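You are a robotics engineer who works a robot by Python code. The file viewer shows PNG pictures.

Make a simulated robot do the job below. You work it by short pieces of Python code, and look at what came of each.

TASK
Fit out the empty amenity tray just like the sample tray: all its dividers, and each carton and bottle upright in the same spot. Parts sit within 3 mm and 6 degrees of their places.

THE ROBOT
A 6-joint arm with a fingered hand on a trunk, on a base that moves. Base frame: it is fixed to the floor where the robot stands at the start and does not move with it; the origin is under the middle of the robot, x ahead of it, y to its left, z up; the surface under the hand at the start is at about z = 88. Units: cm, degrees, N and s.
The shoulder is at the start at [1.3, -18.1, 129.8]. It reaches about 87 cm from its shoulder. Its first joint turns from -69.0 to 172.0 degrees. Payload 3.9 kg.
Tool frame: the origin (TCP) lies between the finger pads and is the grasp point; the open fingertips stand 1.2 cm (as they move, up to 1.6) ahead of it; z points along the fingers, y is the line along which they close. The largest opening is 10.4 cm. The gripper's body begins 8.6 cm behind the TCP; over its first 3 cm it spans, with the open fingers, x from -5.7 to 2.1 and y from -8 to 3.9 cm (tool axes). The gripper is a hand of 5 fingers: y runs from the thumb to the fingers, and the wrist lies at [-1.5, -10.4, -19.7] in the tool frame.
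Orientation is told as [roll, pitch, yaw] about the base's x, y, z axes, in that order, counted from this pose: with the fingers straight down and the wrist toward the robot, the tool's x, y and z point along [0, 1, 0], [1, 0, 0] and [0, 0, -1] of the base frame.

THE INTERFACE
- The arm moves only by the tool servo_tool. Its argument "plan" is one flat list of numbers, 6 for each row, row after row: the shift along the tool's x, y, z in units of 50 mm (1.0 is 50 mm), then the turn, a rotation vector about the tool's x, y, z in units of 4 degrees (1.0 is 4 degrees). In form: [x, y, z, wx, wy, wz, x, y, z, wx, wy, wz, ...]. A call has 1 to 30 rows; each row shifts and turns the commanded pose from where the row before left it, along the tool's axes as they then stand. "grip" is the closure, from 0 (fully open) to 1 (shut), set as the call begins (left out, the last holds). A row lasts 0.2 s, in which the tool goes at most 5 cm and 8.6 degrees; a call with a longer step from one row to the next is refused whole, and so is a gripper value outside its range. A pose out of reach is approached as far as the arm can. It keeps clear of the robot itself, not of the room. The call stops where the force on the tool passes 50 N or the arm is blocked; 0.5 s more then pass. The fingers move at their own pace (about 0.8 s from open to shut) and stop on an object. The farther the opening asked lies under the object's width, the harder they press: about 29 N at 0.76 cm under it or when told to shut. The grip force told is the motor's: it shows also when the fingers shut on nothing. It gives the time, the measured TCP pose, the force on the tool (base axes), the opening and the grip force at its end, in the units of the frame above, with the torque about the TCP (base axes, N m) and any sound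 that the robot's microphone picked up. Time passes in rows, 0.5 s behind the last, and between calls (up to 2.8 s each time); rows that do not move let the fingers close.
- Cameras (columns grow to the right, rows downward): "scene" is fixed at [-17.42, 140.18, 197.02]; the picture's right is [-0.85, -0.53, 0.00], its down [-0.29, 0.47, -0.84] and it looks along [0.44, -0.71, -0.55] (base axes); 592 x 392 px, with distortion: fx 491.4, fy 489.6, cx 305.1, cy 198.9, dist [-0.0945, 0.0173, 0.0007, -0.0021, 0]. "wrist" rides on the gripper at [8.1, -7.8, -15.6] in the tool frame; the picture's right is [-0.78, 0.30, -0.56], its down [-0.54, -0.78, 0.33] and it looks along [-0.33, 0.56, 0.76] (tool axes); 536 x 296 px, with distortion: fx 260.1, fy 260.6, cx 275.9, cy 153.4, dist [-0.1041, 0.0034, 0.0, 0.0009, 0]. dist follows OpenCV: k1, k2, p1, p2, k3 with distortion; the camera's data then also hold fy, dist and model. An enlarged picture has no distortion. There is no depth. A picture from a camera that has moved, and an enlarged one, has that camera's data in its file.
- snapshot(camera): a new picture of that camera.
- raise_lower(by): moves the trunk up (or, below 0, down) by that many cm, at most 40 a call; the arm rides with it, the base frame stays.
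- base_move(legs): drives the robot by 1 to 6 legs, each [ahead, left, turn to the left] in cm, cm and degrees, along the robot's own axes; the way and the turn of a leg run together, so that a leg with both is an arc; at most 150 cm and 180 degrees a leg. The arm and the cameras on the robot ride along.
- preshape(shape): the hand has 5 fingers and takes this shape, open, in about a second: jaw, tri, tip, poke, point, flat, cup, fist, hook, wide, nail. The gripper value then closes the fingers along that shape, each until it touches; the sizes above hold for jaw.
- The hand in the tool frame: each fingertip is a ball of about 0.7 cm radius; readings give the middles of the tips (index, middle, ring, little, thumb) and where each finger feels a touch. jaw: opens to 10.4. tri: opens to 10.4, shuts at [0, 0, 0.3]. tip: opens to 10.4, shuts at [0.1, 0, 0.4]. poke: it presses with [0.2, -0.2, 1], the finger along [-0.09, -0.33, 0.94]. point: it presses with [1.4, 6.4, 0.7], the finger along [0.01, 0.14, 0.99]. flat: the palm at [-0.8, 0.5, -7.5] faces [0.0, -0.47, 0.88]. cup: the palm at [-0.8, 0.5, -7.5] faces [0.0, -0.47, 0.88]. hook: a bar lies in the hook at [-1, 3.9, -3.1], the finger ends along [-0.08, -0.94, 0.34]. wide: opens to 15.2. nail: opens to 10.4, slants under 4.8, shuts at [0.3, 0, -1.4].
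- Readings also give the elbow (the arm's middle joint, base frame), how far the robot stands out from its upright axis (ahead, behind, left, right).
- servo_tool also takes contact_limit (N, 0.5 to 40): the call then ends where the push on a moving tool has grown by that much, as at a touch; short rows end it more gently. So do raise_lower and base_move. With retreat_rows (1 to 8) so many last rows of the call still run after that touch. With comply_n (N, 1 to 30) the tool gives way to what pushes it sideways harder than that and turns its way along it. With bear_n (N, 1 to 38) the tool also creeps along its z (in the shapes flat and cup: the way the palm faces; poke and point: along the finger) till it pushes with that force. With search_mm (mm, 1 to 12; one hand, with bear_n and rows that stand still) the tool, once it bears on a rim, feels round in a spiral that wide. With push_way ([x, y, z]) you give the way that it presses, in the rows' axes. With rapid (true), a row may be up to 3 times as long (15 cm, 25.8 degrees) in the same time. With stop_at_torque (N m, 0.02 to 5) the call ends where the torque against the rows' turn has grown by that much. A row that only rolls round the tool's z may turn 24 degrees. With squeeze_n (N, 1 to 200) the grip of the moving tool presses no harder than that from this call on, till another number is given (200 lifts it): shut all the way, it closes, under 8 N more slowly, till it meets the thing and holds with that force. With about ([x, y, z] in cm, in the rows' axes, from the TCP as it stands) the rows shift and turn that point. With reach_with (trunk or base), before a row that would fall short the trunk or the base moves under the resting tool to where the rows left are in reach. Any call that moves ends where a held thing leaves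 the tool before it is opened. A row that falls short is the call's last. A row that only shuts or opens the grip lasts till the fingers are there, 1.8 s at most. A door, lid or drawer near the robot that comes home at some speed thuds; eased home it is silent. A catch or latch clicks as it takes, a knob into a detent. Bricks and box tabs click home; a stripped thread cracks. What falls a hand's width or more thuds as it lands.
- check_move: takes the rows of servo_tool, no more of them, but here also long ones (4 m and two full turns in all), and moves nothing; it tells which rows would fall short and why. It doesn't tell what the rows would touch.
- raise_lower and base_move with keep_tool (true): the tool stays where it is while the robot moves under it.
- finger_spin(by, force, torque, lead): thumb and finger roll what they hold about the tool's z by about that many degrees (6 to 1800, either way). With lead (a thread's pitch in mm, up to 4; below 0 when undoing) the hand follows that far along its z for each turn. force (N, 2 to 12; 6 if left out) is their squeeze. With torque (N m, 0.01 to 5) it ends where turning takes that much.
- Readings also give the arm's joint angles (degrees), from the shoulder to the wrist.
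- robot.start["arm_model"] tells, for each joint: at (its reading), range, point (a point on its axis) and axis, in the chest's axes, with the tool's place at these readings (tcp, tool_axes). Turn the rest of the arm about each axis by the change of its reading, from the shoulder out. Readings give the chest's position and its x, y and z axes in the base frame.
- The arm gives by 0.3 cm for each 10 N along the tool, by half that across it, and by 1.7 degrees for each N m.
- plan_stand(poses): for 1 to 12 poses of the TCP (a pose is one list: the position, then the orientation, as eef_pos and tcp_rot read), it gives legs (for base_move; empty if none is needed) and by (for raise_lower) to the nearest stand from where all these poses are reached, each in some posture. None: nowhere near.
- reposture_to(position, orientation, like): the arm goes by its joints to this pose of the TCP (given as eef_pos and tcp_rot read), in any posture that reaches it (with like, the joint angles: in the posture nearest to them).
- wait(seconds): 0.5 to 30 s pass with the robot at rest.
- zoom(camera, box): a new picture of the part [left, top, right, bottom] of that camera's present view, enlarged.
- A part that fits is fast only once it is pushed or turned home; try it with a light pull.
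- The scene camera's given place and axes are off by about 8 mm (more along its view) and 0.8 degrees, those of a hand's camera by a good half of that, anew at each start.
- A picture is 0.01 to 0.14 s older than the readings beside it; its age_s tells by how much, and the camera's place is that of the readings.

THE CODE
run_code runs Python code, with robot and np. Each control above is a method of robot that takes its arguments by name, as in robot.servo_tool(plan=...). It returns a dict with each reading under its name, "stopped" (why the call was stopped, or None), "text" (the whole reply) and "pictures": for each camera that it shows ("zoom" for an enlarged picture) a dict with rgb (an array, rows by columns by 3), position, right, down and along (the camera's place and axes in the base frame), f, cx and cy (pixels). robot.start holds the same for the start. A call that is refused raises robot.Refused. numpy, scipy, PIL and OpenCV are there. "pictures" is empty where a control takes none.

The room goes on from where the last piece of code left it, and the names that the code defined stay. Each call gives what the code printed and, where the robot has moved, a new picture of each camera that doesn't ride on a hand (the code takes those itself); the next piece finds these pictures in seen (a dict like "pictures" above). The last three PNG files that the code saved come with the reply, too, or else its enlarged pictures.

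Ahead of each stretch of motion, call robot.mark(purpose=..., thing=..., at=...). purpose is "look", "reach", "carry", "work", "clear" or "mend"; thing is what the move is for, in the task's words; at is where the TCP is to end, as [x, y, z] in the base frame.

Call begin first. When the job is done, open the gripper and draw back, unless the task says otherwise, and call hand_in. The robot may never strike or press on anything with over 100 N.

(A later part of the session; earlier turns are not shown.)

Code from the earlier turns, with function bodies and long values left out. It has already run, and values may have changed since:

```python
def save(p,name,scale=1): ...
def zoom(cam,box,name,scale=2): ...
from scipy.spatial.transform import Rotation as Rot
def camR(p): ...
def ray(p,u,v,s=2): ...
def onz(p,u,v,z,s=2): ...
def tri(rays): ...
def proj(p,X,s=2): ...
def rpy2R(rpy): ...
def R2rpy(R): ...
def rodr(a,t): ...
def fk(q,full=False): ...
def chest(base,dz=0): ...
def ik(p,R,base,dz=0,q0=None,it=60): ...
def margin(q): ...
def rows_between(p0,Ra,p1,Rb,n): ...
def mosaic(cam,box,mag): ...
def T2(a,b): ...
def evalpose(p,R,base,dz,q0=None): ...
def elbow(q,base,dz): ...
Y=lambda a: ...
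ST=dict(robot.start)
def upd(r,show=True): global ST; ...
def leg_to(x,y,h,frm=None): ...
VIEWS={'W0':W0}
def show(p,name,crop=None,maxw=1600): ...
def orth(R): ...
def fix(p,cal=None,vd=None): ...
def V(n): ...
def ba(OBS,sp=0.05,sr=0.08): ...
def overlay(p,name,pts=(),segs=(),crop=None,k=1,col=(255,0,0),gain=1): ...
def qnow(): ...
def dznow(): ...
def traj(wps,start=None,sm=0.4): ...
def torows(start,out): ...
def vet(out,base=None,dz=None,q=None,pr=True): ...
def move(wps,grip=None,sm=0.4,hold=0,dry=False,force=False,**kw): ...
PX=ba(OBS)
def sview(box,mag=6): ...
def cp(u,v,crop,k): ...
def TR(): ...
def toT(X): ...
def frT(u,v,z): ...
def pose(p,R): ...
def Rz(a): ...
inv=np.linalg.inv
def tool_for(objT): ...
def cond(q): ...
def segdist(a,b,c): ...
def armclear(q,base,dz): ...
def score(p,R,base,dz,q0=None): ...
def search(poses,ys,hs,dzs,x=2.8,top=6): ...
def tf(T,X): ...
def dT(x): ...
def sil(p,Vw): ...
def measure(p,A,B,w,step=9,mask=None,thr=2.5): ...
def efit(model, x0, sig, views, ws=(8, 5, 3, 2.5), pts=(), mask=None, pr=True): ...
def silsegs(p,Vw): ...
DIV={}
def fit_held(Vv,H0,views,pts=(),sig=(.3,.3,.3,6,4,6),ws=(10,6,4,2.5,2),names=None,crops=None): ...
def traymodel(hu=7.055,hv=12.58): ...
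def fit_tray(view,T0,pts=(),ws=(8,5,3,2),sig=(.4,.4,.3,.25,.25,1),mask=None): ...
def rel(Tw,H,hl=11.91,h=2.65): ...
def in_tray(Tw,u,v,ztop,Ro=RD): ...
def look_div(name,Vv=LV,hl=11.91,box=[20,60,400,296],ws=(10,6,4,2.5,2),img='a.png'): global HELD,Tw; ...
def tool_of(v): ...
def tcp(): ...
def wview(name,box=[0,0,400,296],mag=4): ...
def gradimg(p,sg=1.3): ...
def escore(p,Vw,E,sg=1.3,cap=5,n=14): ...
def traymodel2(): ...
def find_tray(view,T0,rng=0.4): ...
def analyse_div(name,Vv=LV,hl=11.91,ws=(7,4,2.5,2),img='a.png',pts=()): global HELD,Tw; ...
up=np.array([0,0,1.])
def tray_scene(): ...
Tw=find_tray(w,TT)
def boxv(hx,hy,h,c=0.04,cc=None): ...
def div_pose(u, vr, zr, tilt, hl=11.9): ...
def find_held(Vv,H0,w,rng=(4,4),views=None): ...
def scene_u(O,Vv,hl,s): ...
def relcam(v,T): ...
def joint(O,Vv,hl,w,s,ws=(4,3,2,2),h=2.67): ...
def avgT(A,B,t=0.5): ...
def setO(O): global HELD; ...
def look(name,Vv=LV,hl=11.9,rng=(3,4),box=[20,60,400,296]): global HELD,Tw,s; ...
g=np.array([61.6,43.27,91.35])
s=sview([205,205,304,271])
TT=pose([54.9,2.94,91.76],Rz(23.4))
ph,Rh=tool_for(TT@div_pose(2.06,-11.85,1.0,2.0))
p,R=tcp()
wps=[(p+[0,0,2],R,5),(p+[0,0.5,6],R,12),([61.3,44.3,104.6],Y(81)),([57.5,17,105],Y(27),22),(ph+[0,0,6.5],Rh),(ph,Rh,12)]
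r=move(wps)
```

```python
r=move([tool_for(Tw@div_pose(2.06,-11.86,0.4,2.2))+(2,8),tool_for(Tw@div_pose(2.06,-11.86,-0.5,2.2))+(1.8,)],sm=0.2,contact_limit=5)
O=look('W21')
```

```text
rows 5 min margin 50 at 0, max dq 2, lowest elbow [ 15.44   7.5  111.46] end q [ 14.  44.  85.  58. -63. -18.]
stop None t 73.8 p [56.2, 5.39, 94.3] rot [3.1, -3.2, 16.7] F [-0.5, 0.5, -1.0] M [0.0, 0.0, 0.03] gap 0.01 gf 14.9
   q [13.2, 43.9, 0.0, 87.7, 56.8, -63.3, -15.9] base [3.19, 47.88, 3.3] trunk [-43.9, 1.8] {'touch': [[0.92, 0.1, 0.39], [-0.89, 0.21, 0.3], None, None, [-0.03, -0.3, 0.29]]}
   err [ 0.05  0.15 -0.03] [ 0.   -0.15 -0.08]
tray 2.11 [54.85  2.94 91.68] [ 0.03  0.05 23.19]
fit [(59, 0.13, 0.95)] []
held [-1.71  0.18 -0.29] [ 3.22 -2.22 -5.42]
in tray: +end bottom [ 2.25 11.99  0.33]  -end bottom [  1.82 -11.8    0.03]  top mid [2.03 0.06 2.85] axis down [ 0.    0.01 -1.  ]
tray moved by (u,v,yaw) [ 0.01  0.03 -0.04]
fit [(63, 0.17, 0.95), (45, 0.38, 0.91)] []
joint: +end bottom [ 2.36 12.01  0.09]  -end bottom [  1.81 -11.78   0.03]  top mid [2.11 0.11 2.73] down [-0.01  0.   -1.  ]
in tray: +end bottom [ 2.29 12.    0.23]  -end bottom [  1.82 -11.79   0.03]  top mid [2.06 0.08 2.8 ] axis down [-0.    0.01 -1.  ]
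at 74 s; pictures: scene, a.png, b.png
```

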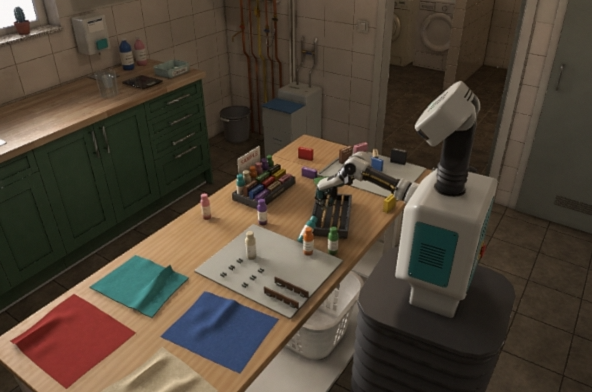

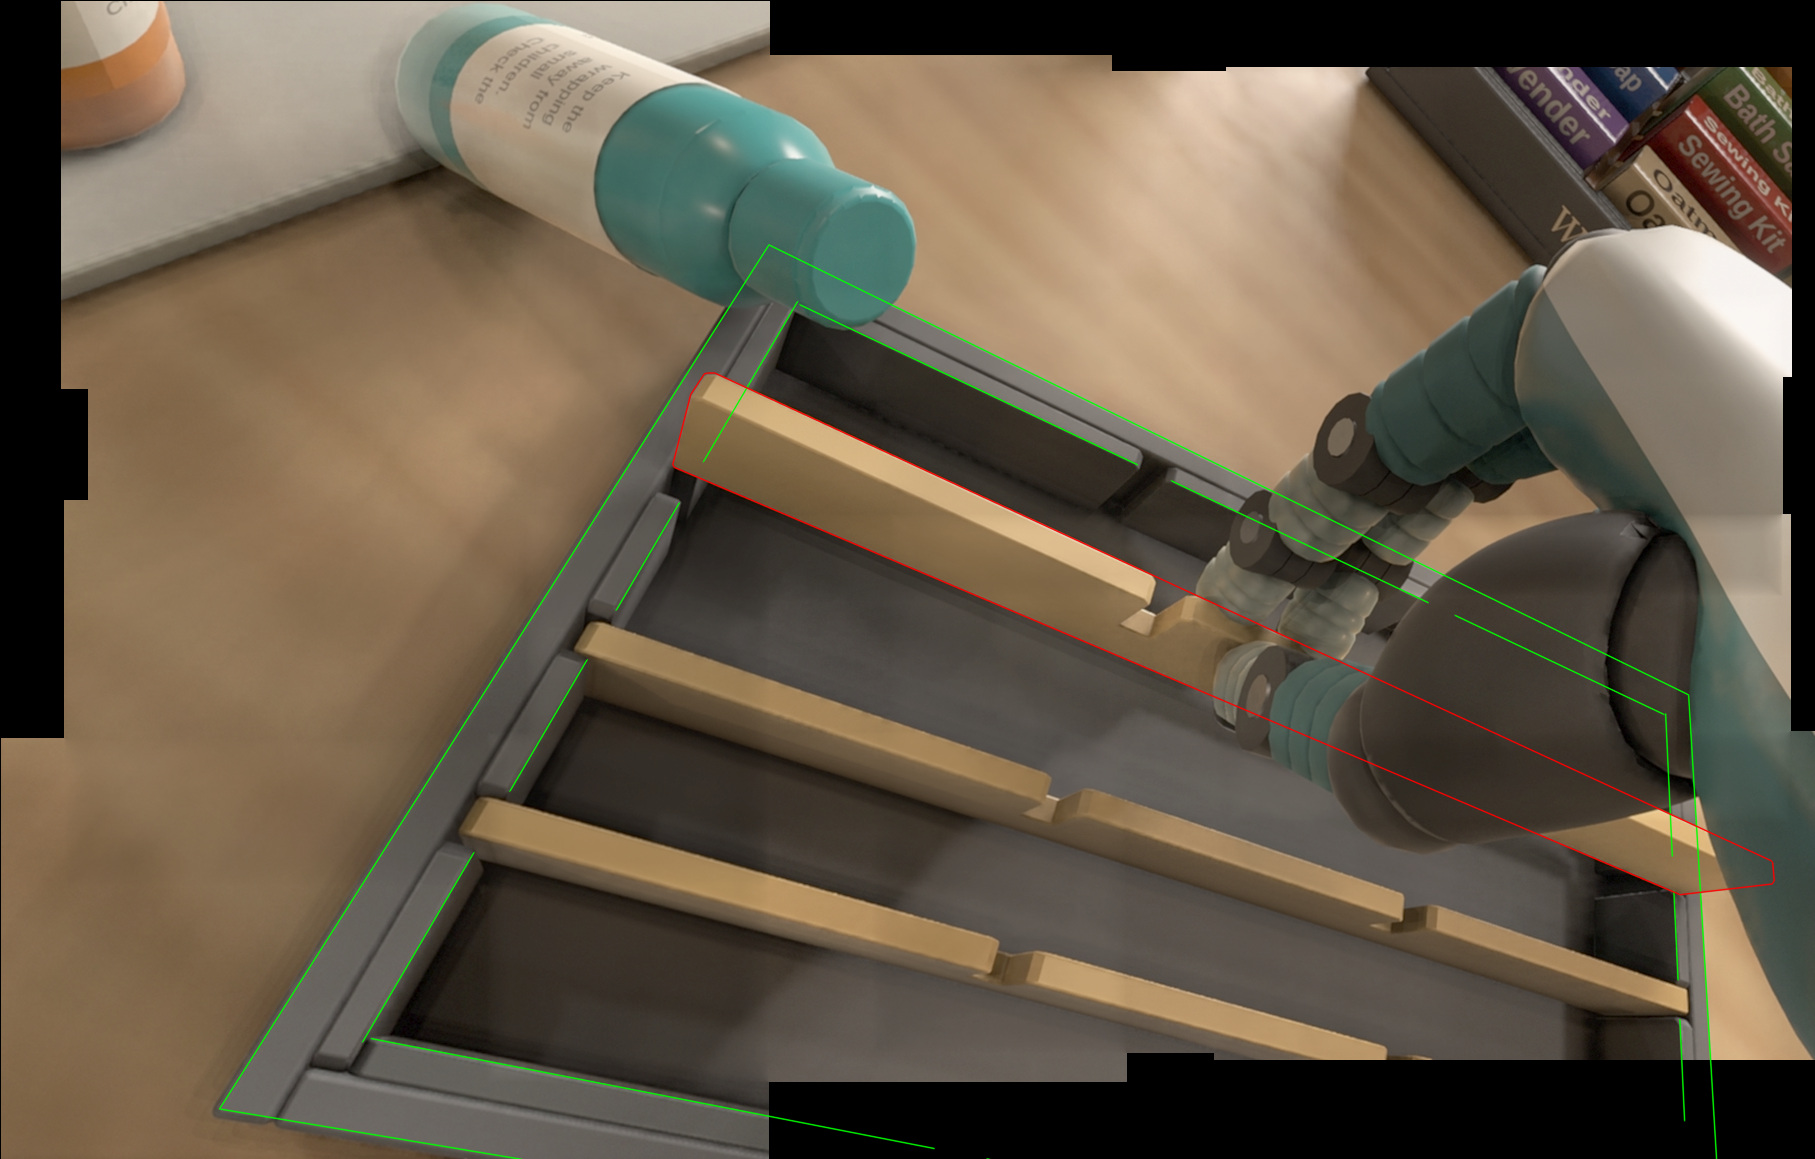

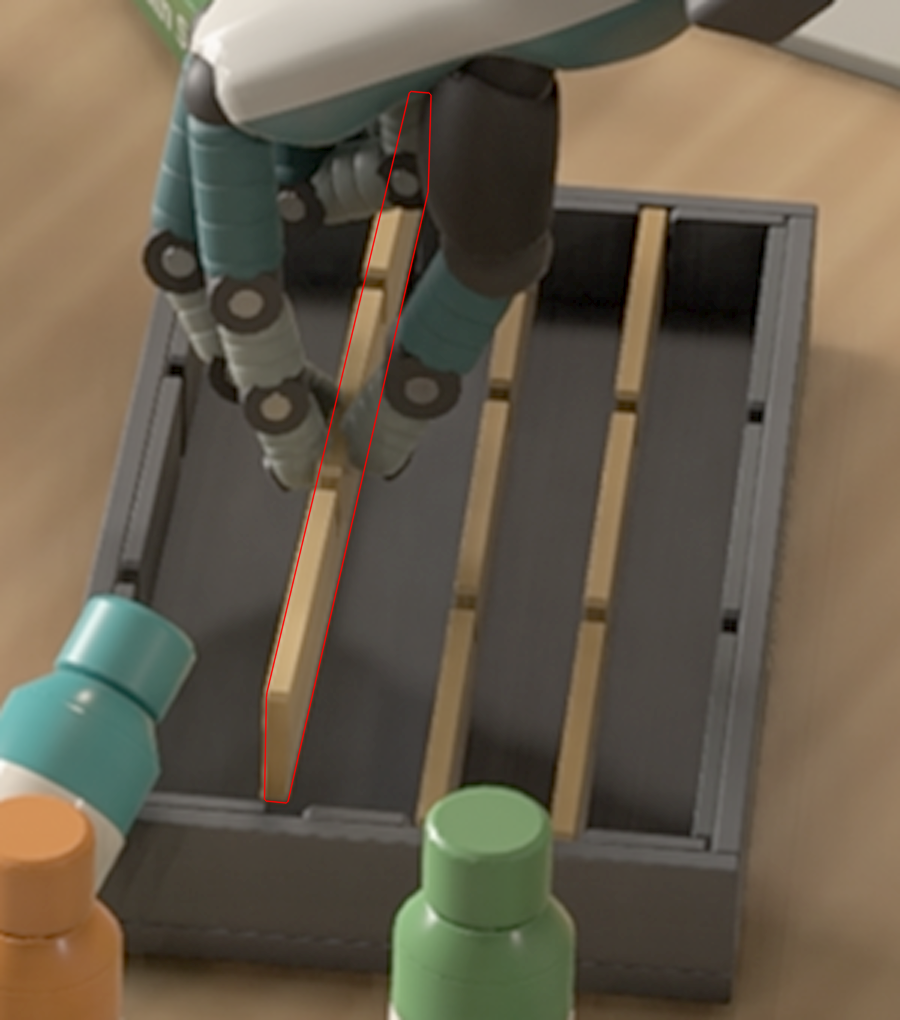

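```python
r=move([tool_for(Tw@div_pose(2.07,-11.88,0.12,1.6))+(1,4),tool_for(Tw@div_pose(2.07,-11.88,-0.5,1.8))+(1.8,)],sm=0.2,contact_limit=5)
O=look('W22')
```

```text
rows 5 min margin 51 at 2, max dq 2, lowest elbow [ 15.32   7.41 111.49] end q [ 15.  44.  84.  61. -64. -20.]
stop None t 75.3 p [56.09, 5.32, 93.97] rot [4.6, -3.5, 17.8] F [-1.8, 2.9, 1.2] M [-0.05, 0.0, 0.0] gap 0.01 gf 15.0
   q [14.4, 44.1, 0.0, 85.1, 60.0, -63.6, -19.0] base [3.18, 47.88, 3.3] trunk [-43.9, 1.8] {'touch': [[0.9, 0.06, 0.45], [-0.86, 0.16, 0.33], None, None, [0.12, -0.29, 0.31]]}
   err [ 0.02  0.06 -0.13] [ 0.28 -0.36  0.12]
tray 2.13 [54.84  2.95 91.74] [ 0.05  0.03 23.38]
fit [(60, 0.12, 0.93)] []
held [-1.66  0.16 -0.37] [ 3.52 -4.23 -5.4 ]
in tray: +end bottom [ 2.04 11.88 -0.1 ]  -end bottom [  2.03 -11.92  -0.17]  top mid [ 2.03 -0.03  2.54] axis down [ 0.  0. -1.]
tray moved by (u,v,yaw) [ 0.01  0.02 -0.07]
fit [(59, 0.17, 0.93), (47, 0.44, 0.87)] []
joint: +end bottom [ 2.17 11.91 -0.41]  -end bottom [  2.01 -11.89  -0.16]  top mid [2.12 0.04 2.39] down [-0.01 -0.01 -1.  ]
in tray: +end bottom [ 2.09 11.89 -0.22]  -end bottom [  2.02 -11.91  -0.16]  top mid [ 2.06 -0.    2.48] axis down [-0. -0. -1.]
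at 75 s; pictures: scene, a.png, b.png
```

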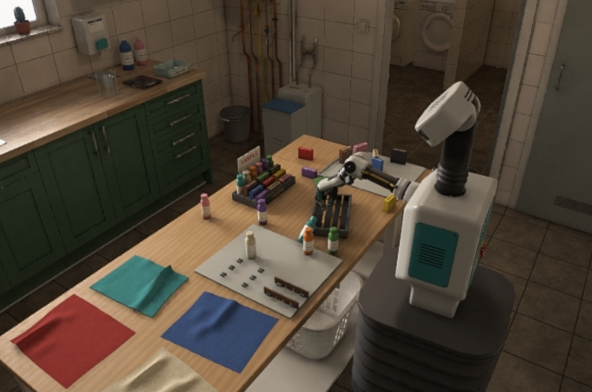

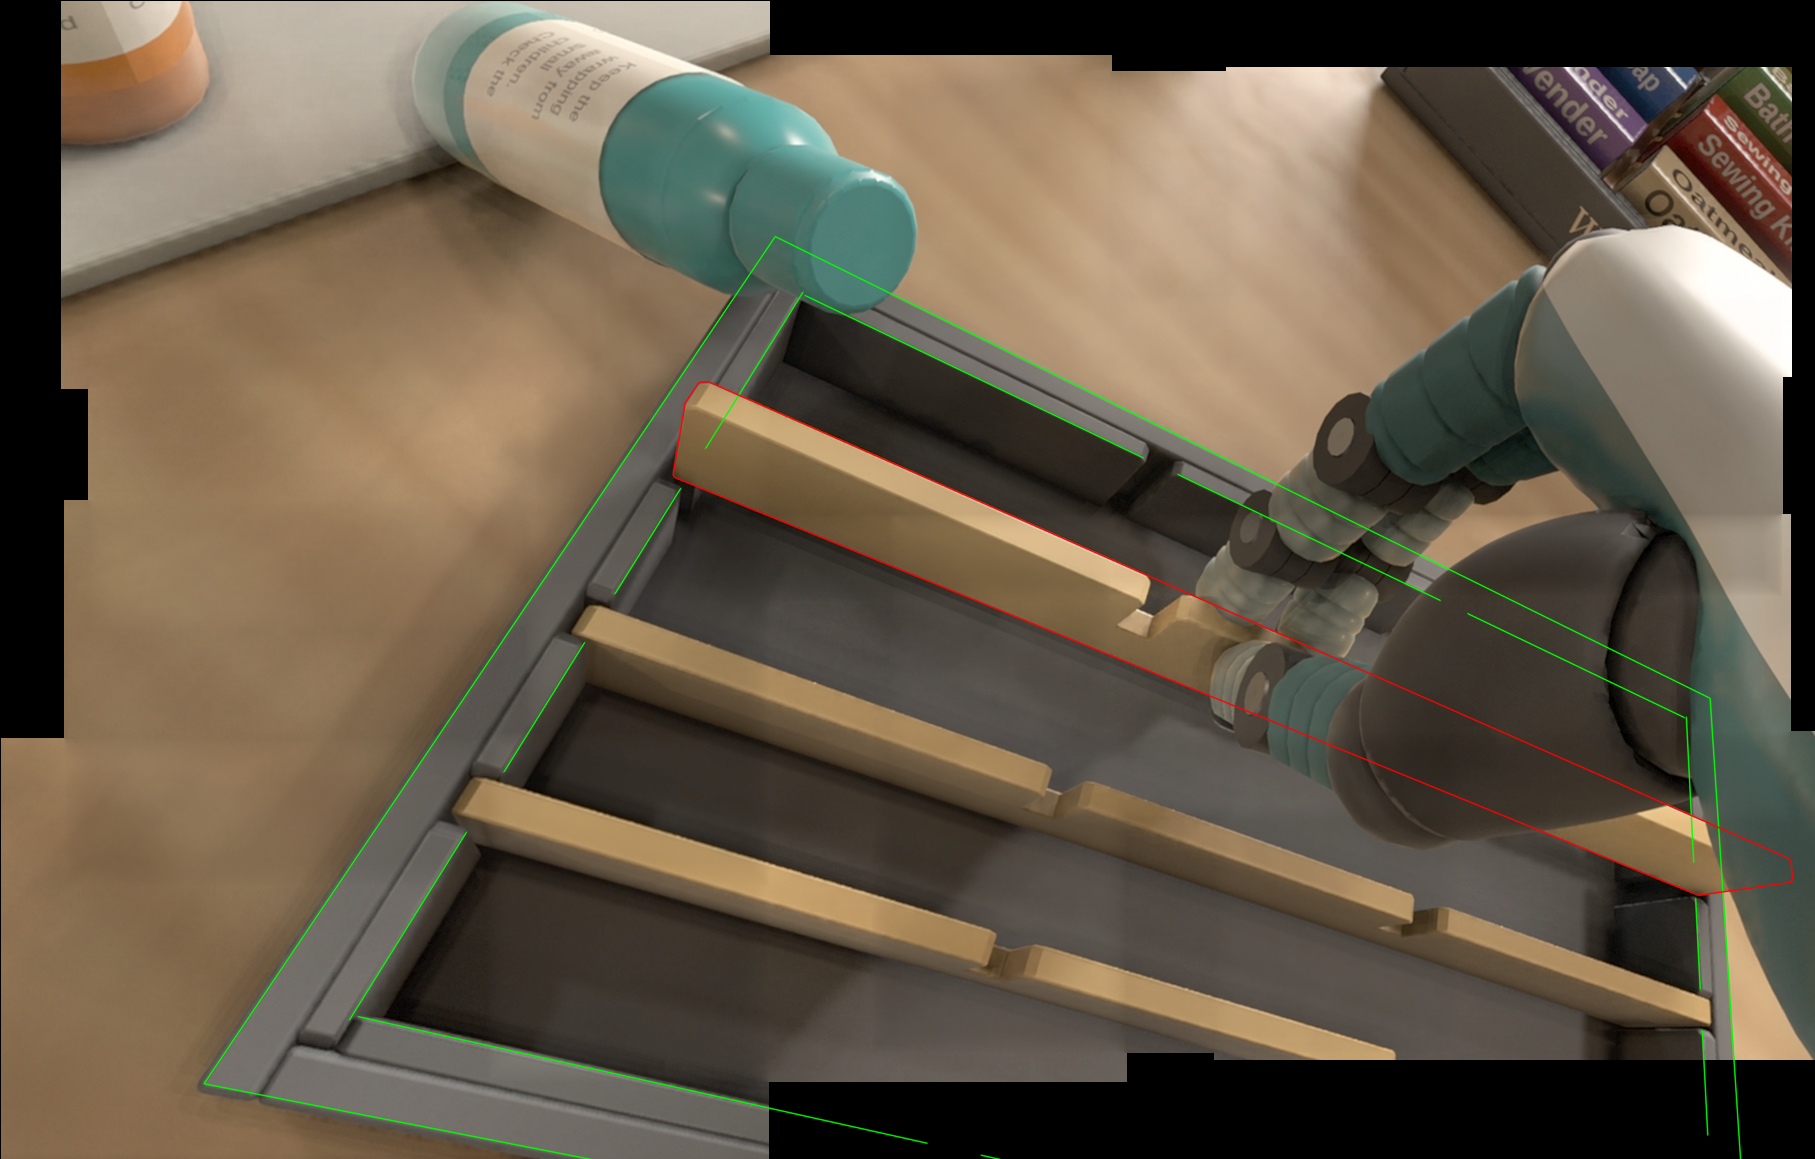

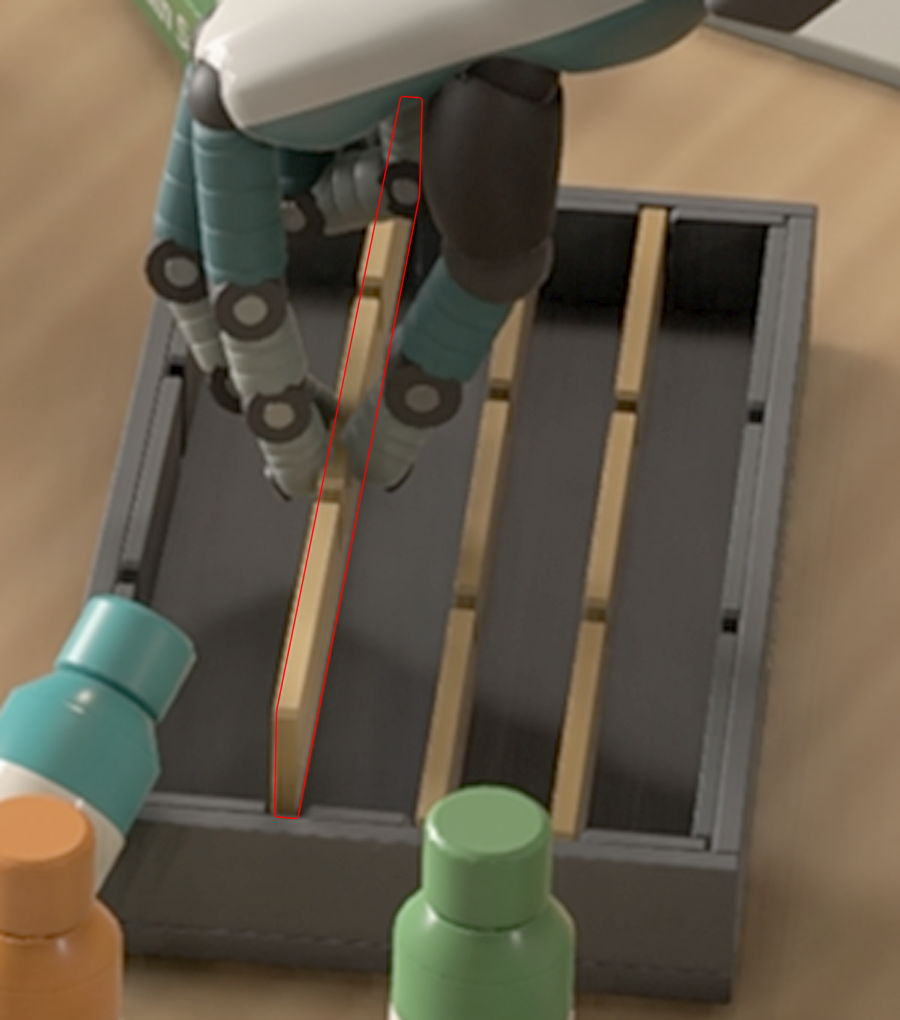

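```python
robot.mark(purpose='work',thing='long divider',at=[56.1,5.4,91.4])
p,R=tcp(); vv=Tw[:3,1]
r=move([(p+0.09*vv-0.05*up,R,0.5),(p+0.09*vv-2.6*up,R,2.0)],sm=0.2,contact_limit=6)
O=look('W23')
```

```text
rows 9 min margin 52 at 0, max dq 1, lowest elbow [ 15.82   8.4  110.75] end q [ 15.  42.  80.  60. -61. -24.]
stop None t 77.3 p [56.08, 5.4, 91.66] rot [4.6, -3.5, 17.7] F [-1.6, 2.5, 2.3] M [0.03, 0.03, -0.01] gap 0.01 gf 15.2
   q [14.3, 42.0, 0.0, 82.2, 59.2, -61.8, -21.7] base [3.19, 47.87, 3.3] trunk [-43.9, 1.8] {'touch': [[0.86, 0.07, 0.38], [-0.86, 0.17, 0.3], None, None, [0.1, -0.43, 0.38]]}
   err [0.06 0.04 0.23] [ 0.01 -0.12 -0.11]
tray 1.99 [54.88  3.01 91.65] [ 0.27 -0.08 23.43]
fit [(54, 0.27, 0.8)] []
held [-1.84  0.25 -0.2 ] [ 2.74 -2.13 -6.64]
in tray: +end bottom [ 1.83 11.81 -2.23]  -end bottom [  2.33 -11.97  -3.06]  top mid [ 2.04 -0.17  0.02] axis down [ 0.01  0.04 -1.  ]
tray moved by (u,v,yaw) [ 0.    0.03 -0.12]
fit [(55, 0.21, 0.82), (40, 1.01, 0.57)] []
joint: +end bottom [ 1.95 11.82 -2.53]  -end bottom [  2.3  -11.97  -3.  ]  top mid [ 2.11 -0.13 -0.09] down [ 0.01  0.02 -1.  ]
in tray: +end bottom [ 1.88 11.81 -2.35]  -end bottom [  2.32 -11.97  -3.03]  top mid [ 2.07 -0.16 -0.02] axis down [ 0.01  0.03 -1.  ]
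at 77 s; pictures: scene, a.png, b.png
```

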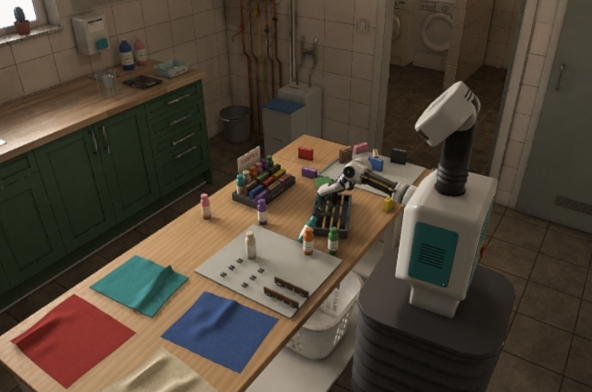

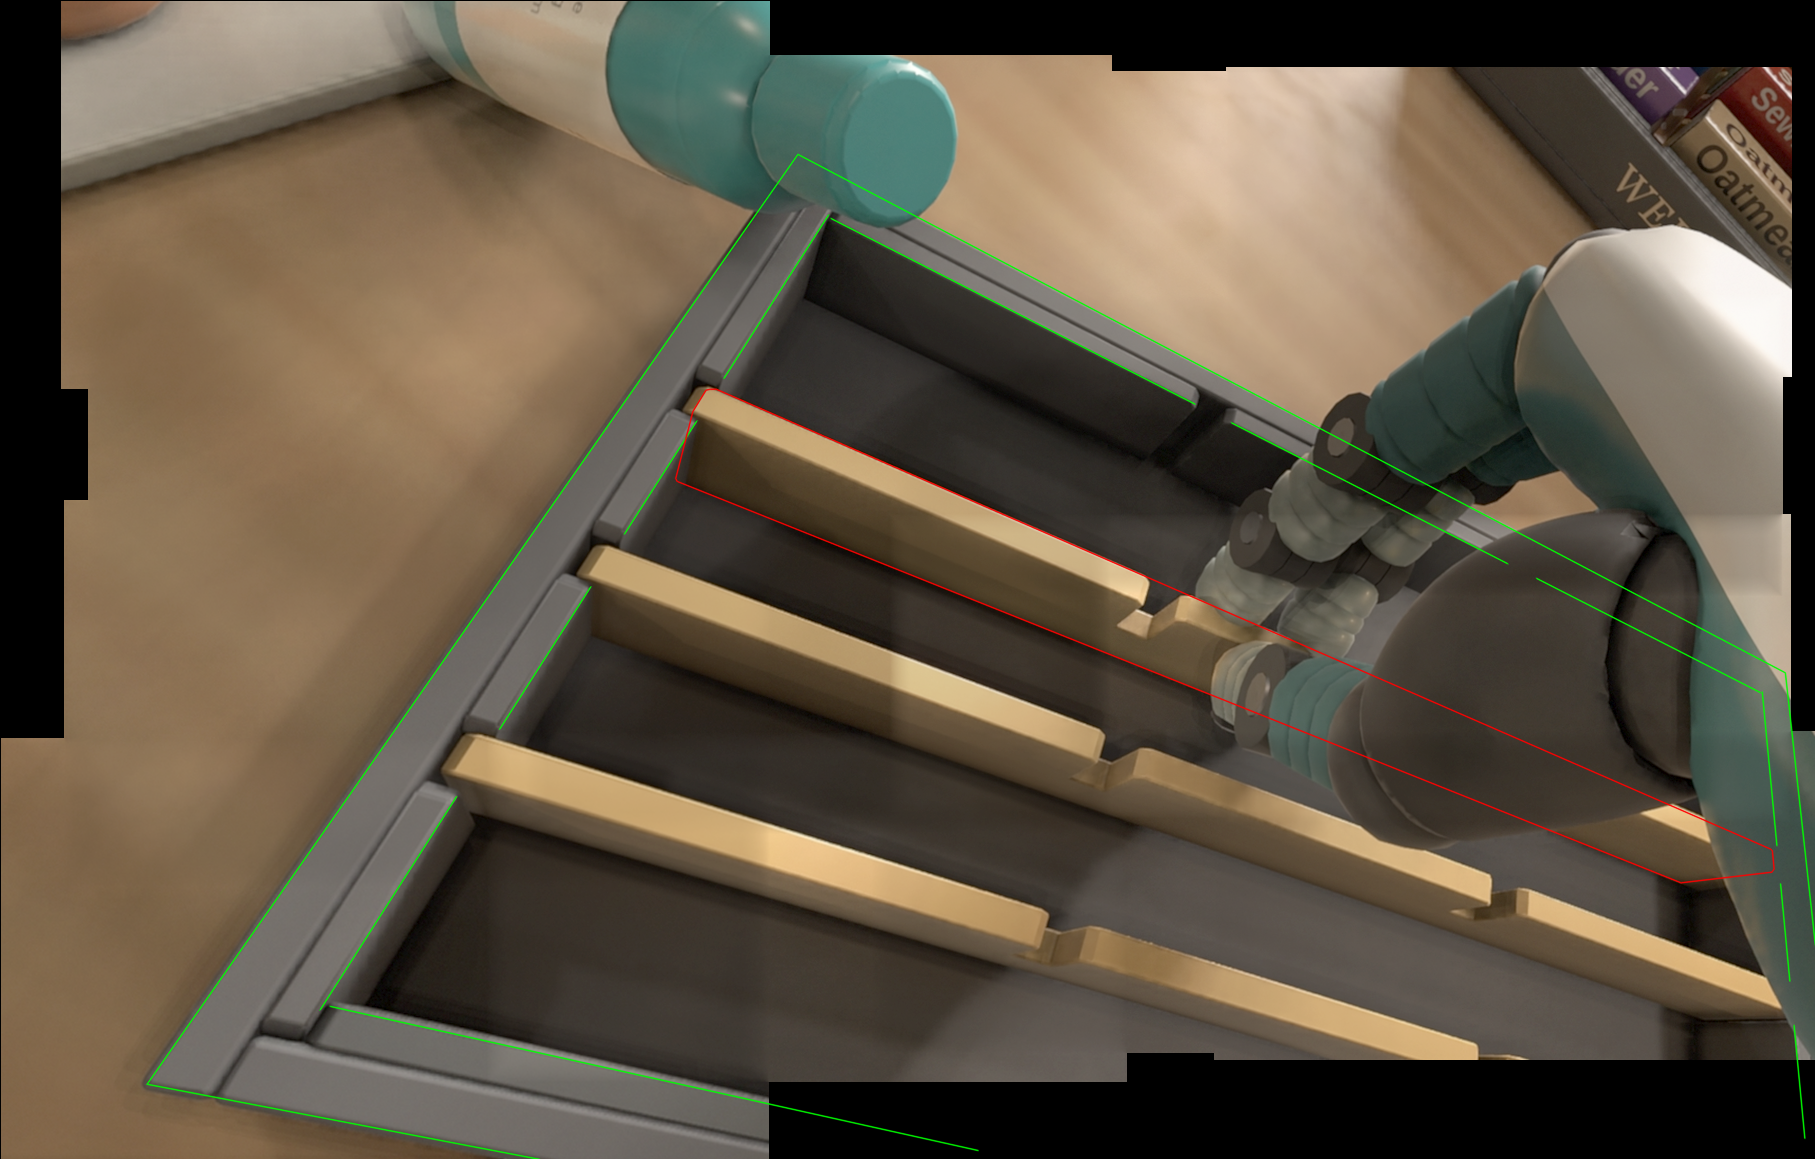

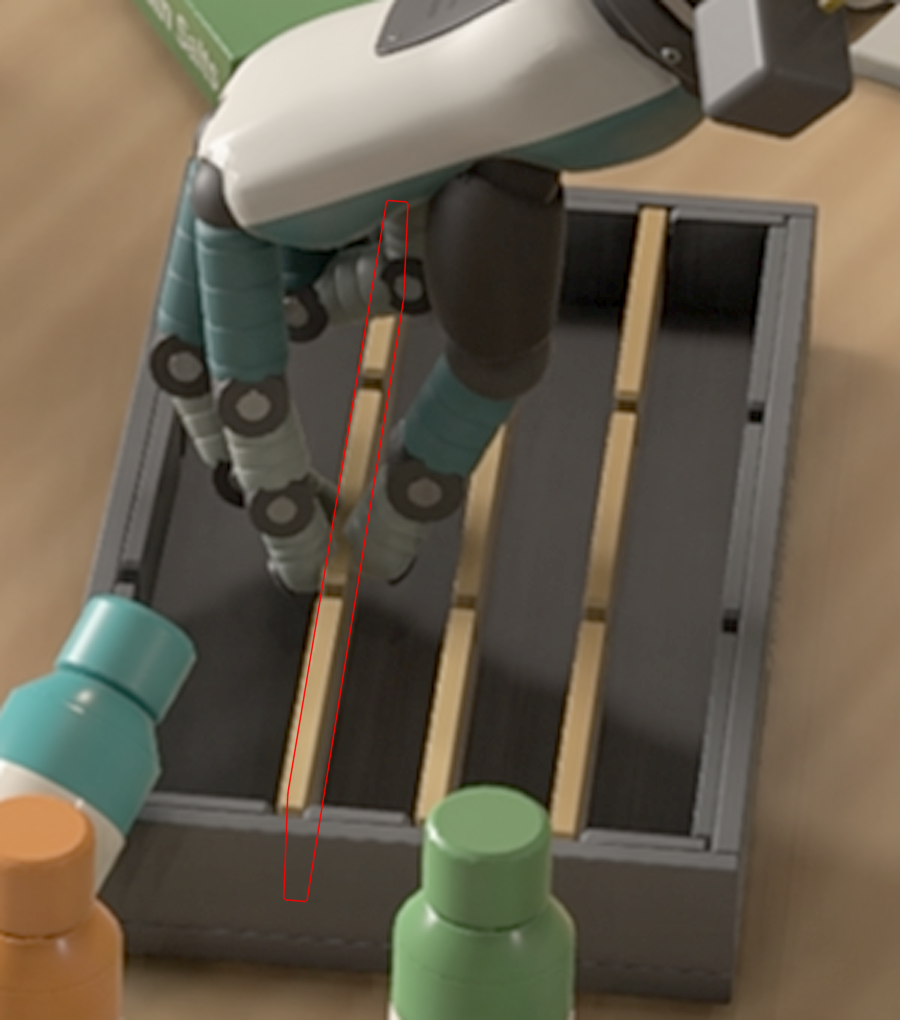

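```python
robot.mark(purpose='clear',thing='long divider',at=[56.1,5.4,96])
r=upd(robot.servo_tool(plan=[0]*6,grip=0.89))
S0f=V('S0')
def onplane(p,u,v,P0,n,s=1):
    o,d=ray(p,u,v,s); return o+d*((P0-o)@n)/(d@n)
for k,pts in (('C1',[(547,935),(613,979),(659,1001),(705,1016),(750,1030)]),('C2',[(485,997),(554,1041),(599,1063),(644,1079),(690,1095)])):
    print(k,[round(float(onplane(S0f,*q,PX[k+'f']+[0,.24,0],np.array([0.026,1,0]))[0]),2) for q in pts])
CG={'C1':np.array([45.68+0.66,45.54,91.3]),'C2':np.array([45.83+0.66,51.0,91.3])}
pl=[tf(TT,[0.66,v,-0.3]) for v in(3.96,-3.96)]
for yp,yt in((88.5,113.4),(-91.5,-66.6)):
    P=[(pl[0],Y(yt)),(pl[1],Y(yt)),(pl[1]+[0,0,8],Y(yt)),(CG['C1'],Y(yp)),(CG['C2'],Y(yp)),(CG['C2']+[0,0,12],Y(yp))]
    print(yp); _=search(P,range(10,80,6),range(-20,60,8),(0,4,5.6),x=3.2,top=4)
    print('place only'); _=search(P[:3],range(0,80,6),range(-20,60,8),(4,),x=3.2,top=4)
    print('pick only'); _=search(P[3:],range(0,90,6),range(-20,60,8),(4,),x=3.2,top=4)
```

```text
stop None t 78.7 p [56.06, 5.31, 91.5] rot [4.5, -3.5, 17.7] F [0.0, 0.7, -0.3] M [0.0, 0.0, 0.01] gap 1.04 gf 0.2
   q [14.2, 41.9, 0.0, 82.1, 59.2, -61.7, -21.9] base [3.19, 47.88, 3.3] trunk [-43.9, 1.8] {}
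C1 [51.99, 47.72, 44.79, 41.89, 39.12]
C2 [52.13, 47.73, 44.9, 42.11, 39.31]
88.5
(0.39, 40, 36, 5.6, [[32, 16, 26, 26, 25, 7], [3, 2, 2, 8, 10, 7], [12, 12, 20, 6, 6, 6]])
(0.34, 34, 28, 5.6, [[26, 14, 15, 16, 8, 3], [6, 4, 4, 10, 11, 9], [12, 12, 20, 7, 8, 11]])
(0.18, 40, 36, 4, [[20, 18, 18, 24, 22, 4], [2, 2, 1, 8, 9, 6], [12, 12, 20, 5, 5, 5]])
(0.11, 22, 36, 5.6, [[42, 36, 24, 9, 5, 1], [6, 5, 1, 12, 12, 11], [12, 12, 20, 8, 9, 12]])
place only
(1.63, 6, 36, 4, [[20, 25, 24], [9, 8, 7], [6, 9, 12]])
(1.6, 18, 28, 4, [[18, 18, 16], [9, 7, 6], [8, 10, 14]])
(1.52, 0, 36, 4, [[15, 19, 15], [11, 9, 8], [5, 6, 9]])
(1.31, 24, 28, 4, [[23, 19, 19], [7, 6, 5], [11, 12, 17]])
pick only
(1.43, 60, 20, 4, [[29, 25, 16], [7, 8, 6], [8, 8, 11]])
(1.4, 66, 12, 4, [[26, 19, 14], [8, 9, 7], [8, 8, 12]])
(1.39, 72, 12, 4, [[32, 26, 26], [7, 8, 6], [8, 11, 18]])
(1.36, 18, 52, 4, [[24, 19, 14], [11, 12, 10], [4, 5, 7]])
-91.5
(-0.31, 64, 12, 5.6, [[46, 34, 46, 8, 5, -3], [8, 4, 5, 14, 13, 12], [3, 5, 12, 6, 7, 11]])
(-0.47, 64, 12, 4, [[44, 40, 44, 6, 4, -5], [7, 4, 5, 13, 13, 12], [3, 5, 12, 5, 6, 10]])
(-0.51, 10, 36, 5.6, [[7, 7, -5], [13, 12, 10], [2, 3, 6]])
(-0.54, 52, 12, 0, [[23, 33, 23, -5], [8, 8, 6, 11], [2, 5, 11, 5]])
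place only
(1.01, 48, -20, 4, [[14, 20, 20], [10, 5, 8], [3, 5, 10]])
(0.98, 60, 12, 4, [[38, 50, 38], [8, 6, 6], [3, 5, 12]])
(0.95, 54, -12, 4, [[28, 30, 34], [10, 5, 7], [3, 5, 10]])
(0.9, 60, 4, 4, [[39, 42, 40], [10, 6, 7], [3, 5, 10]])
pick only
(0.78, 84, -12, 4, [[17, 10, 8], [12, 12, 13], [6, 6, 10]])
(0.31, 78, -4, 4, [[16, 9, 3], [13, 13, 13], [5, 6, 10]])
(0.11, 84, -4, 4, [[16, 16, 1], [13, 13, 13], [5, 5, 9]])
(-0.08, 84, -20, 4, [[9, 2, -1], [11, 11, 12], [7, 7, 12]])
at 79 s; pictures: scene
```

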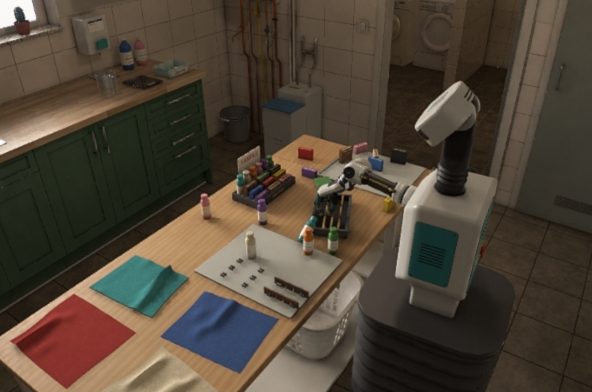

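```python
def Ry(a): return rodr([0,1,0],np.radians(a))
def Rx(a): return rodr([1,0,0],np.radians(a))
for ph_ in(-8,-14):
    P=[(pl[0],Y(113.4)@Ry(ph_)),(pl[1],Y(113.4)@Ry(ph_)),(pl[1]+[0,0,8],Y(113.4)@Ry(ph_)),(CG['C1'],Y(88.5)@Ry(ph_)),(CG['C2'],Y(88.5)@Ry(ph_)),(CG['C2']+[0,0,12],Y(88.5)@Ry(ph_)),([53,25,104],Y(98)@Ry(ph_))]
    print(ph_); _=search(P,range(22,54,4),range(10,44,4),(4,),x=3.2,top=5)
```

```text
-8
(0.18, 38, 26, 4, [[36, 18, 21, 17, 7, 2, 25], [5, 4, 3, 9, 10, 8, 3], [12, 12, 20, 8, 9, 11, 21]])
(0.06, 34, 30, 4, [[44, 31, 16, 14, 6, 1, 21], [3, 4, 0, 9, 10, 8, 2], [12, 12, 20, 8, 9, 11, 21]])
(-0.28, 38, 22, 4, [[25, 13, 11, 11, 2, -3, 27], [6, 3, 4, 9, 10, 8, 6], [12, 12, 18, 8, 9, 13, 14]])
(-0.39, 34, 26, 4, [[37, 23, 26, 9, 1, -4, 24], [5, 5, 4, 10, 11, 8, 5], [12, 12, 20, 8, 10, 13, 13]])
(-0.4, 30, 30, 4, [[49, 35, 16, 8, 1, -4, 21], [4, 4, 0, 10, 11, 9, 5], [12, 12, 20, 9, 10, 13, 13]])
-14
(0.06, 42, 22, 4, [[32, 14, 14, 17, 6, 1, 25], [5, 2, 3, 9, 10, 7, 2], [11, 11, 19, 9, 10, 13, 20]])
(-0.49, 42, 18, 4, [[24, 12, 7, 11, 1, -5, 27], [6, 0, 4, 9, 10, 7, 5], [11, 11, 18, 10, 10, 14, 16]])
(-0.5, 38, 18, 4, [[26, 15, 12, 3, -5], [6, 4, 5, 10, 10], [11, 11, 17, 10, 11]])
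(-0.51, 26, 26, 4, [[43, 37, 44, -5], [6, 6, 3, 11], [11, 11, 19, 10]])
(-0.53, 38, 10, 4, [[13, 10, 2, -5], [7, 2, 5, 10], [11, 11, 16, 10]])
at 79 s; pictures: none, as the robot has not moved
```

```python
for ph_ in(0,8):
    P=[(pl[0],Y(113.4)@Ry(ph_)),(pl[1],Y(113.4)@Ry(ph_)),(pl[1]+[0,0,4],Y(113.4)@Ry(ph_)),(CG['C1'],Y(88.5)@Ry(ph_)),(CG['C2'],Y(88.5)@Ry(ph_)),(CG['C2']+[0,0,3],Y(88.5)@Ry(ph_))]
    print(ph_); _=search(P,range(22,46,3),range(18,44,3),(4,5.5),x=3.2,top=6)
```

```text
0
(0.96, 34, 30, 5.5, [[31, 17, 19, 19, 10, 10], [5, 4, 4, 10, 11, 10], [12, 12, 16, 7, 8, 9]])
(0.91, 31, 33, 5.5, [[40, 26, 29, 18, 10, 9], [5, 4, 4, 10, 11, 11], [12, 12, 16, 7, 8, 9]])
(0.91, 34, 30, 4, [[33, 18, 20, 18, 10, 9], [5, 4, 4, 10, 11, 10], [12, 12, 16, 6, 7, 8]])
(0.86, 34, 33, 5.5, [[40, 23, 26, 22, 14, 13], [4, 4, 3, 10, 11, 10], [12, 12, 16, 6, 7, 8]])
(0.81, 31, 33, 4, [[42, 27, 31, 17, 10, 9], [4, 4, 3, 10, 11, 10], [12, 12, 16, 6, 7, 8]])
(0.81, 37, 30, 4, [[32, 14, 16, 18, 14, 14], [4, 3, 3, 9, 10, 10], [12, 12, 16, 5, 6, 7]])
8
(1.03, 25, 36, 5.5, [[29, 21, 24, 17, 11, 10], [6, 5, 4, 12, 12, 12], [11, 11, 15, 6, 8, 9]])
(1.02, 31, 33, 4, [[25, 13, 14, 17, 14, 13], [5, 4, 4, 11, 12, 11], [11, 11, 15, 5, 6, 7]])
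(1.0, 25, 36, 4, [[31, 22, 25, 17, 11, 10], [5, 5, 4, 11, 12, 12], [11, 11, 15, 5, 7, 8]])
(1.0, 28, 33, 5.5, [[23, 15, 16, 17, 11, 10], [6, 5, 5, 11, 12, 12], [11, 11, 15, 6, 7, 9]])
(0.99, 28, 36, 5.5, [[31, 20, 23, 21, 14, 13], [5, 4, 4, 11, 12, 12], [11, 11, 15, 6, 7, 8]])
(0.99, 31, 33, 5.5, [[24, 13, 14, 19, 14, 13], [6, 4, 4, 11, 12, 11], [11, 11, 15, 6, 7, 8]])
at 79 s; pictures: none, as the robot has not moved
```

```python
p,R=tcp()
r=move([(p+[0,0,2.5],R,7),([54,3,105],Y(25))])
s=tray_scene(); overlay(s,'c.png',gain=1.6,k=3,crop=(100,20,400,360))
wview('W24',[20,60,400,296])
robot.mark(purpose='reach',thing='cross divider',at=[float(x) for x in CG['C1']])
r=upd(robot.preshape(shape='tip')); print(r['fingertips'])
r=upd(robot.base_move(legs=[leg_to(3.2,34,30)]))
g=CG['C1']
wps=[([52,40,104],Y(75)@Rx(-14),20),(g+[0,0,7],Y(88.5)@Rx(-5),16),(g+[0,0,3],Y(88.5),10)]
out=move(wps,dry=True)
print([np.round(score(*o,ST['robot x, y, heading'],dznow())[0]).tolist() for o in out])
print(Y(75)@Rx(-14))
```

```text
rows 7 min margin 42 at 6, max dq 4, lowest elbow [ 15.74   8.21 110.9 ] end q [ 16.  58.  94.  71. -73. -18.]
stop None t 80.5 p [53.98, 2.94, 104.94] rot [0.0, 0.1, 25.2] F [-0.4, -0.2, -0.5] M [0.03, 0.0, 0.02] gap 1.04 gf 0.1
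   q [15.8, 58.4, 0.0, 95.5, 70.3, -73.1, -16.9] base [3.19, 47.88, 3.3] trunk [-43.9, 1.8] {}
   err [-0.02 -0.06 -0.06] [-0.04  0.09  0.2 ]
tray moved by (u,v,yaw) [ 0.    0.02 -0.02]
stop None t 81.4 p [53.99, 2.97, 104.92] rot [0.1, 0.1, 25.2] F [0.0, 0.5, 0.0] M [-0.03, -0.03, -0.01] gap 9.79 gf 0.0
   q [15.8, 58.4, 0.0, 95.4, 70.3, -73.1, -16.9] base [3.19, 47.88, 3.3] trunk [-43.9, 1.8] {}
[[0.17, 5.79, 0.18], [-0.91, -0.46, -4.32], [-2.51, -0.69, -5.6], [-3.57, -0.93, -6.18], [0.01, -5.91, 0.21]]
stop None t 83.7 p [68.76, 17.26, 104.78] rot [0.2, 0.1, 52.2] F [0.1, 0.0, -0.1] M [0.01, 0.01, 0.05] gap 10.18 gf 0.1
   q [15.8, 58.4, 0.0, 95.3, 70.3, -73.1, -16.9] base [3.55, 34.18, 30.5] trunk [-43.9, 1.8] {}
rows 15 min margin 12 at 12, max dq 9, lowest elbow [ 21.81  23.46 101.79] end q [  10.   -4.  115.   27. -102.  -47.]
every row is in reach
fingertips at the last pose, as now bent (base frame): [[46.5, 51.4, 94.0], [47.2, 45.3, 99.0], [48.8, 44.9, 99.9], [49.9, 44.7, 100.5], [46.2, 39.8, 94.1]]
[[45.0, 5.0, 15.0], [43.0, 5.0, 15.0], [37.0, 5.0, 15.0], [32.0, 5.0, 14.0], [27.0, 6.0, 12.0], [24.0, 6.0, 10.0], [21.0, 7.0, 8.0], [18.0, 7.0, 7.0], [18.0, 7.0, 6.0], [19.0, 8.0, 6.0], [16.0, 8.0, 6.0], [13.0, 8.0, 7.0], [12.0, 8.0, 7.0], [13.0, 9.0, 7.0], [13.0, 9.0, 6.0]]
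[[-0.97  0.25  0.06]
 [ 0.26  0.94  0.23]
 [ 0.    0.24 -0.97]]
at 84 s; pictures: scene, c.png
```

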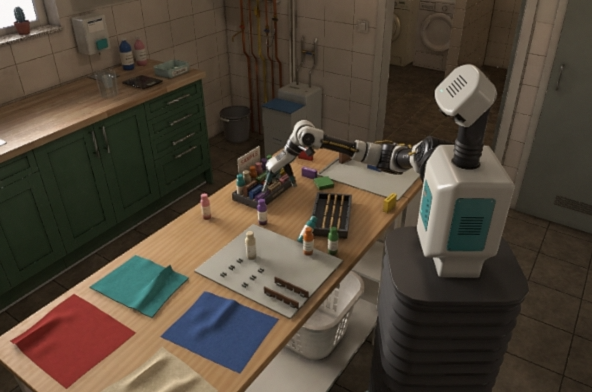

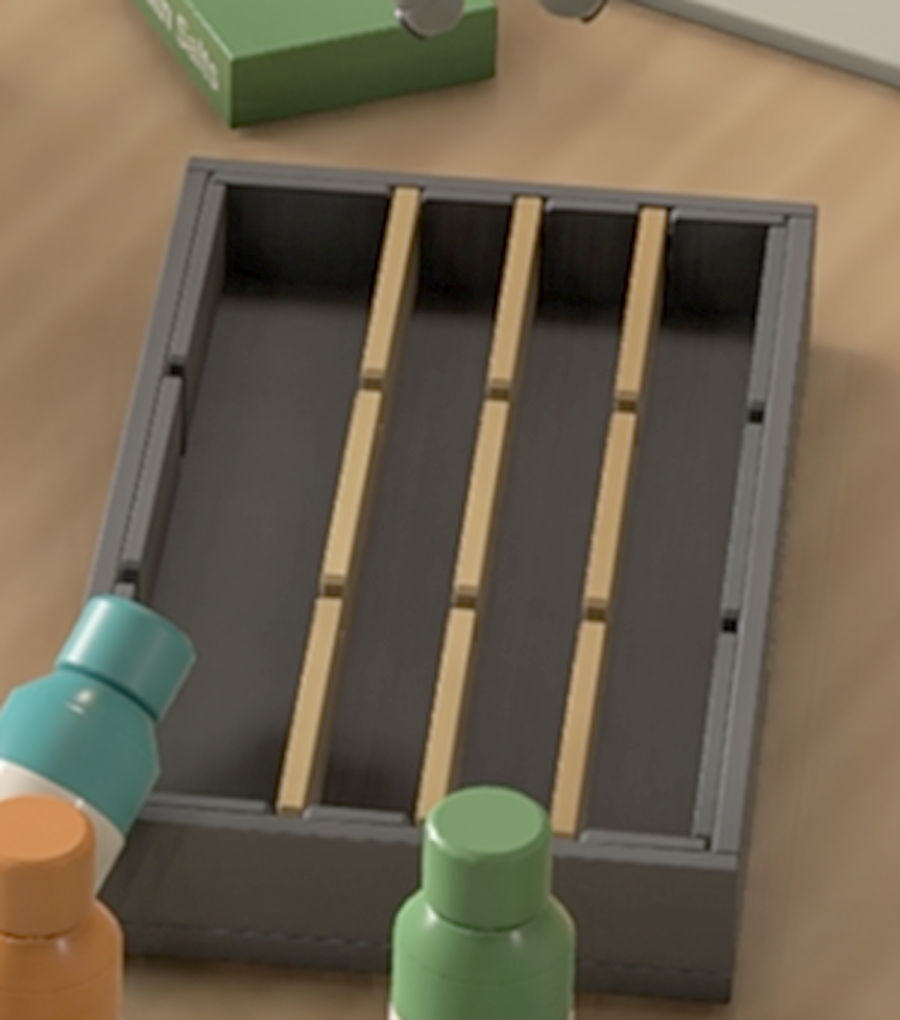

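```python
r=move(wps,grip=0.82); print(r['fingertips'])
wview('W25',[20,90,400,296]); w=V('W25')
CV=boxv(6.38,0.24,2.67,0.04,0.04)
p,R=tcp(); tips=[np.r_[p+R@np.array(t),0.7] for t in ST['fingertips']]
C1T=pose(DIV['C1'][:3,3],Y(88.5)); C2T=pose([45.85,51.02,91.66],Y(88.5))
overlay(w,'a.png',pts=tips,segs=silsegs(w,tf(C1T,CV))+silsegs(w,tf(C2T,CV)),gain=1.3)
```

```text
rows 15 min margin 12 at 12, max dq 9, lowest elbow [ 21.81  23.46 101.79] end q [  10.   -4.  115.   27. -102.  -47.]
stop None t 87.2 p [46.05, 45.66, 94.31] rot [0.0, 0.0, 88.7] F [1.7, -0.9, 0.1] M [-0.03, 0.0, -0.01] gap 1.92 gf 0.0
   q [11.1, -4.9, 0.0, 114.2, 26.6, -102.7, -47.2] base [3.55, 34.18, 30.5] trunk [-43.9, 1.8] {}
   err [-0.29  0.12  0.01] [0.  0.  0.2]
[[0.02, 1.6, 0.33], [-0.85, -0.36, -4.7], [-2.54, -0.75, -5.45], [-3.73, -0.81, -6.04], [0.02, -1.73, 0.29]]
at 87 s; pictures: scene, a.png
```

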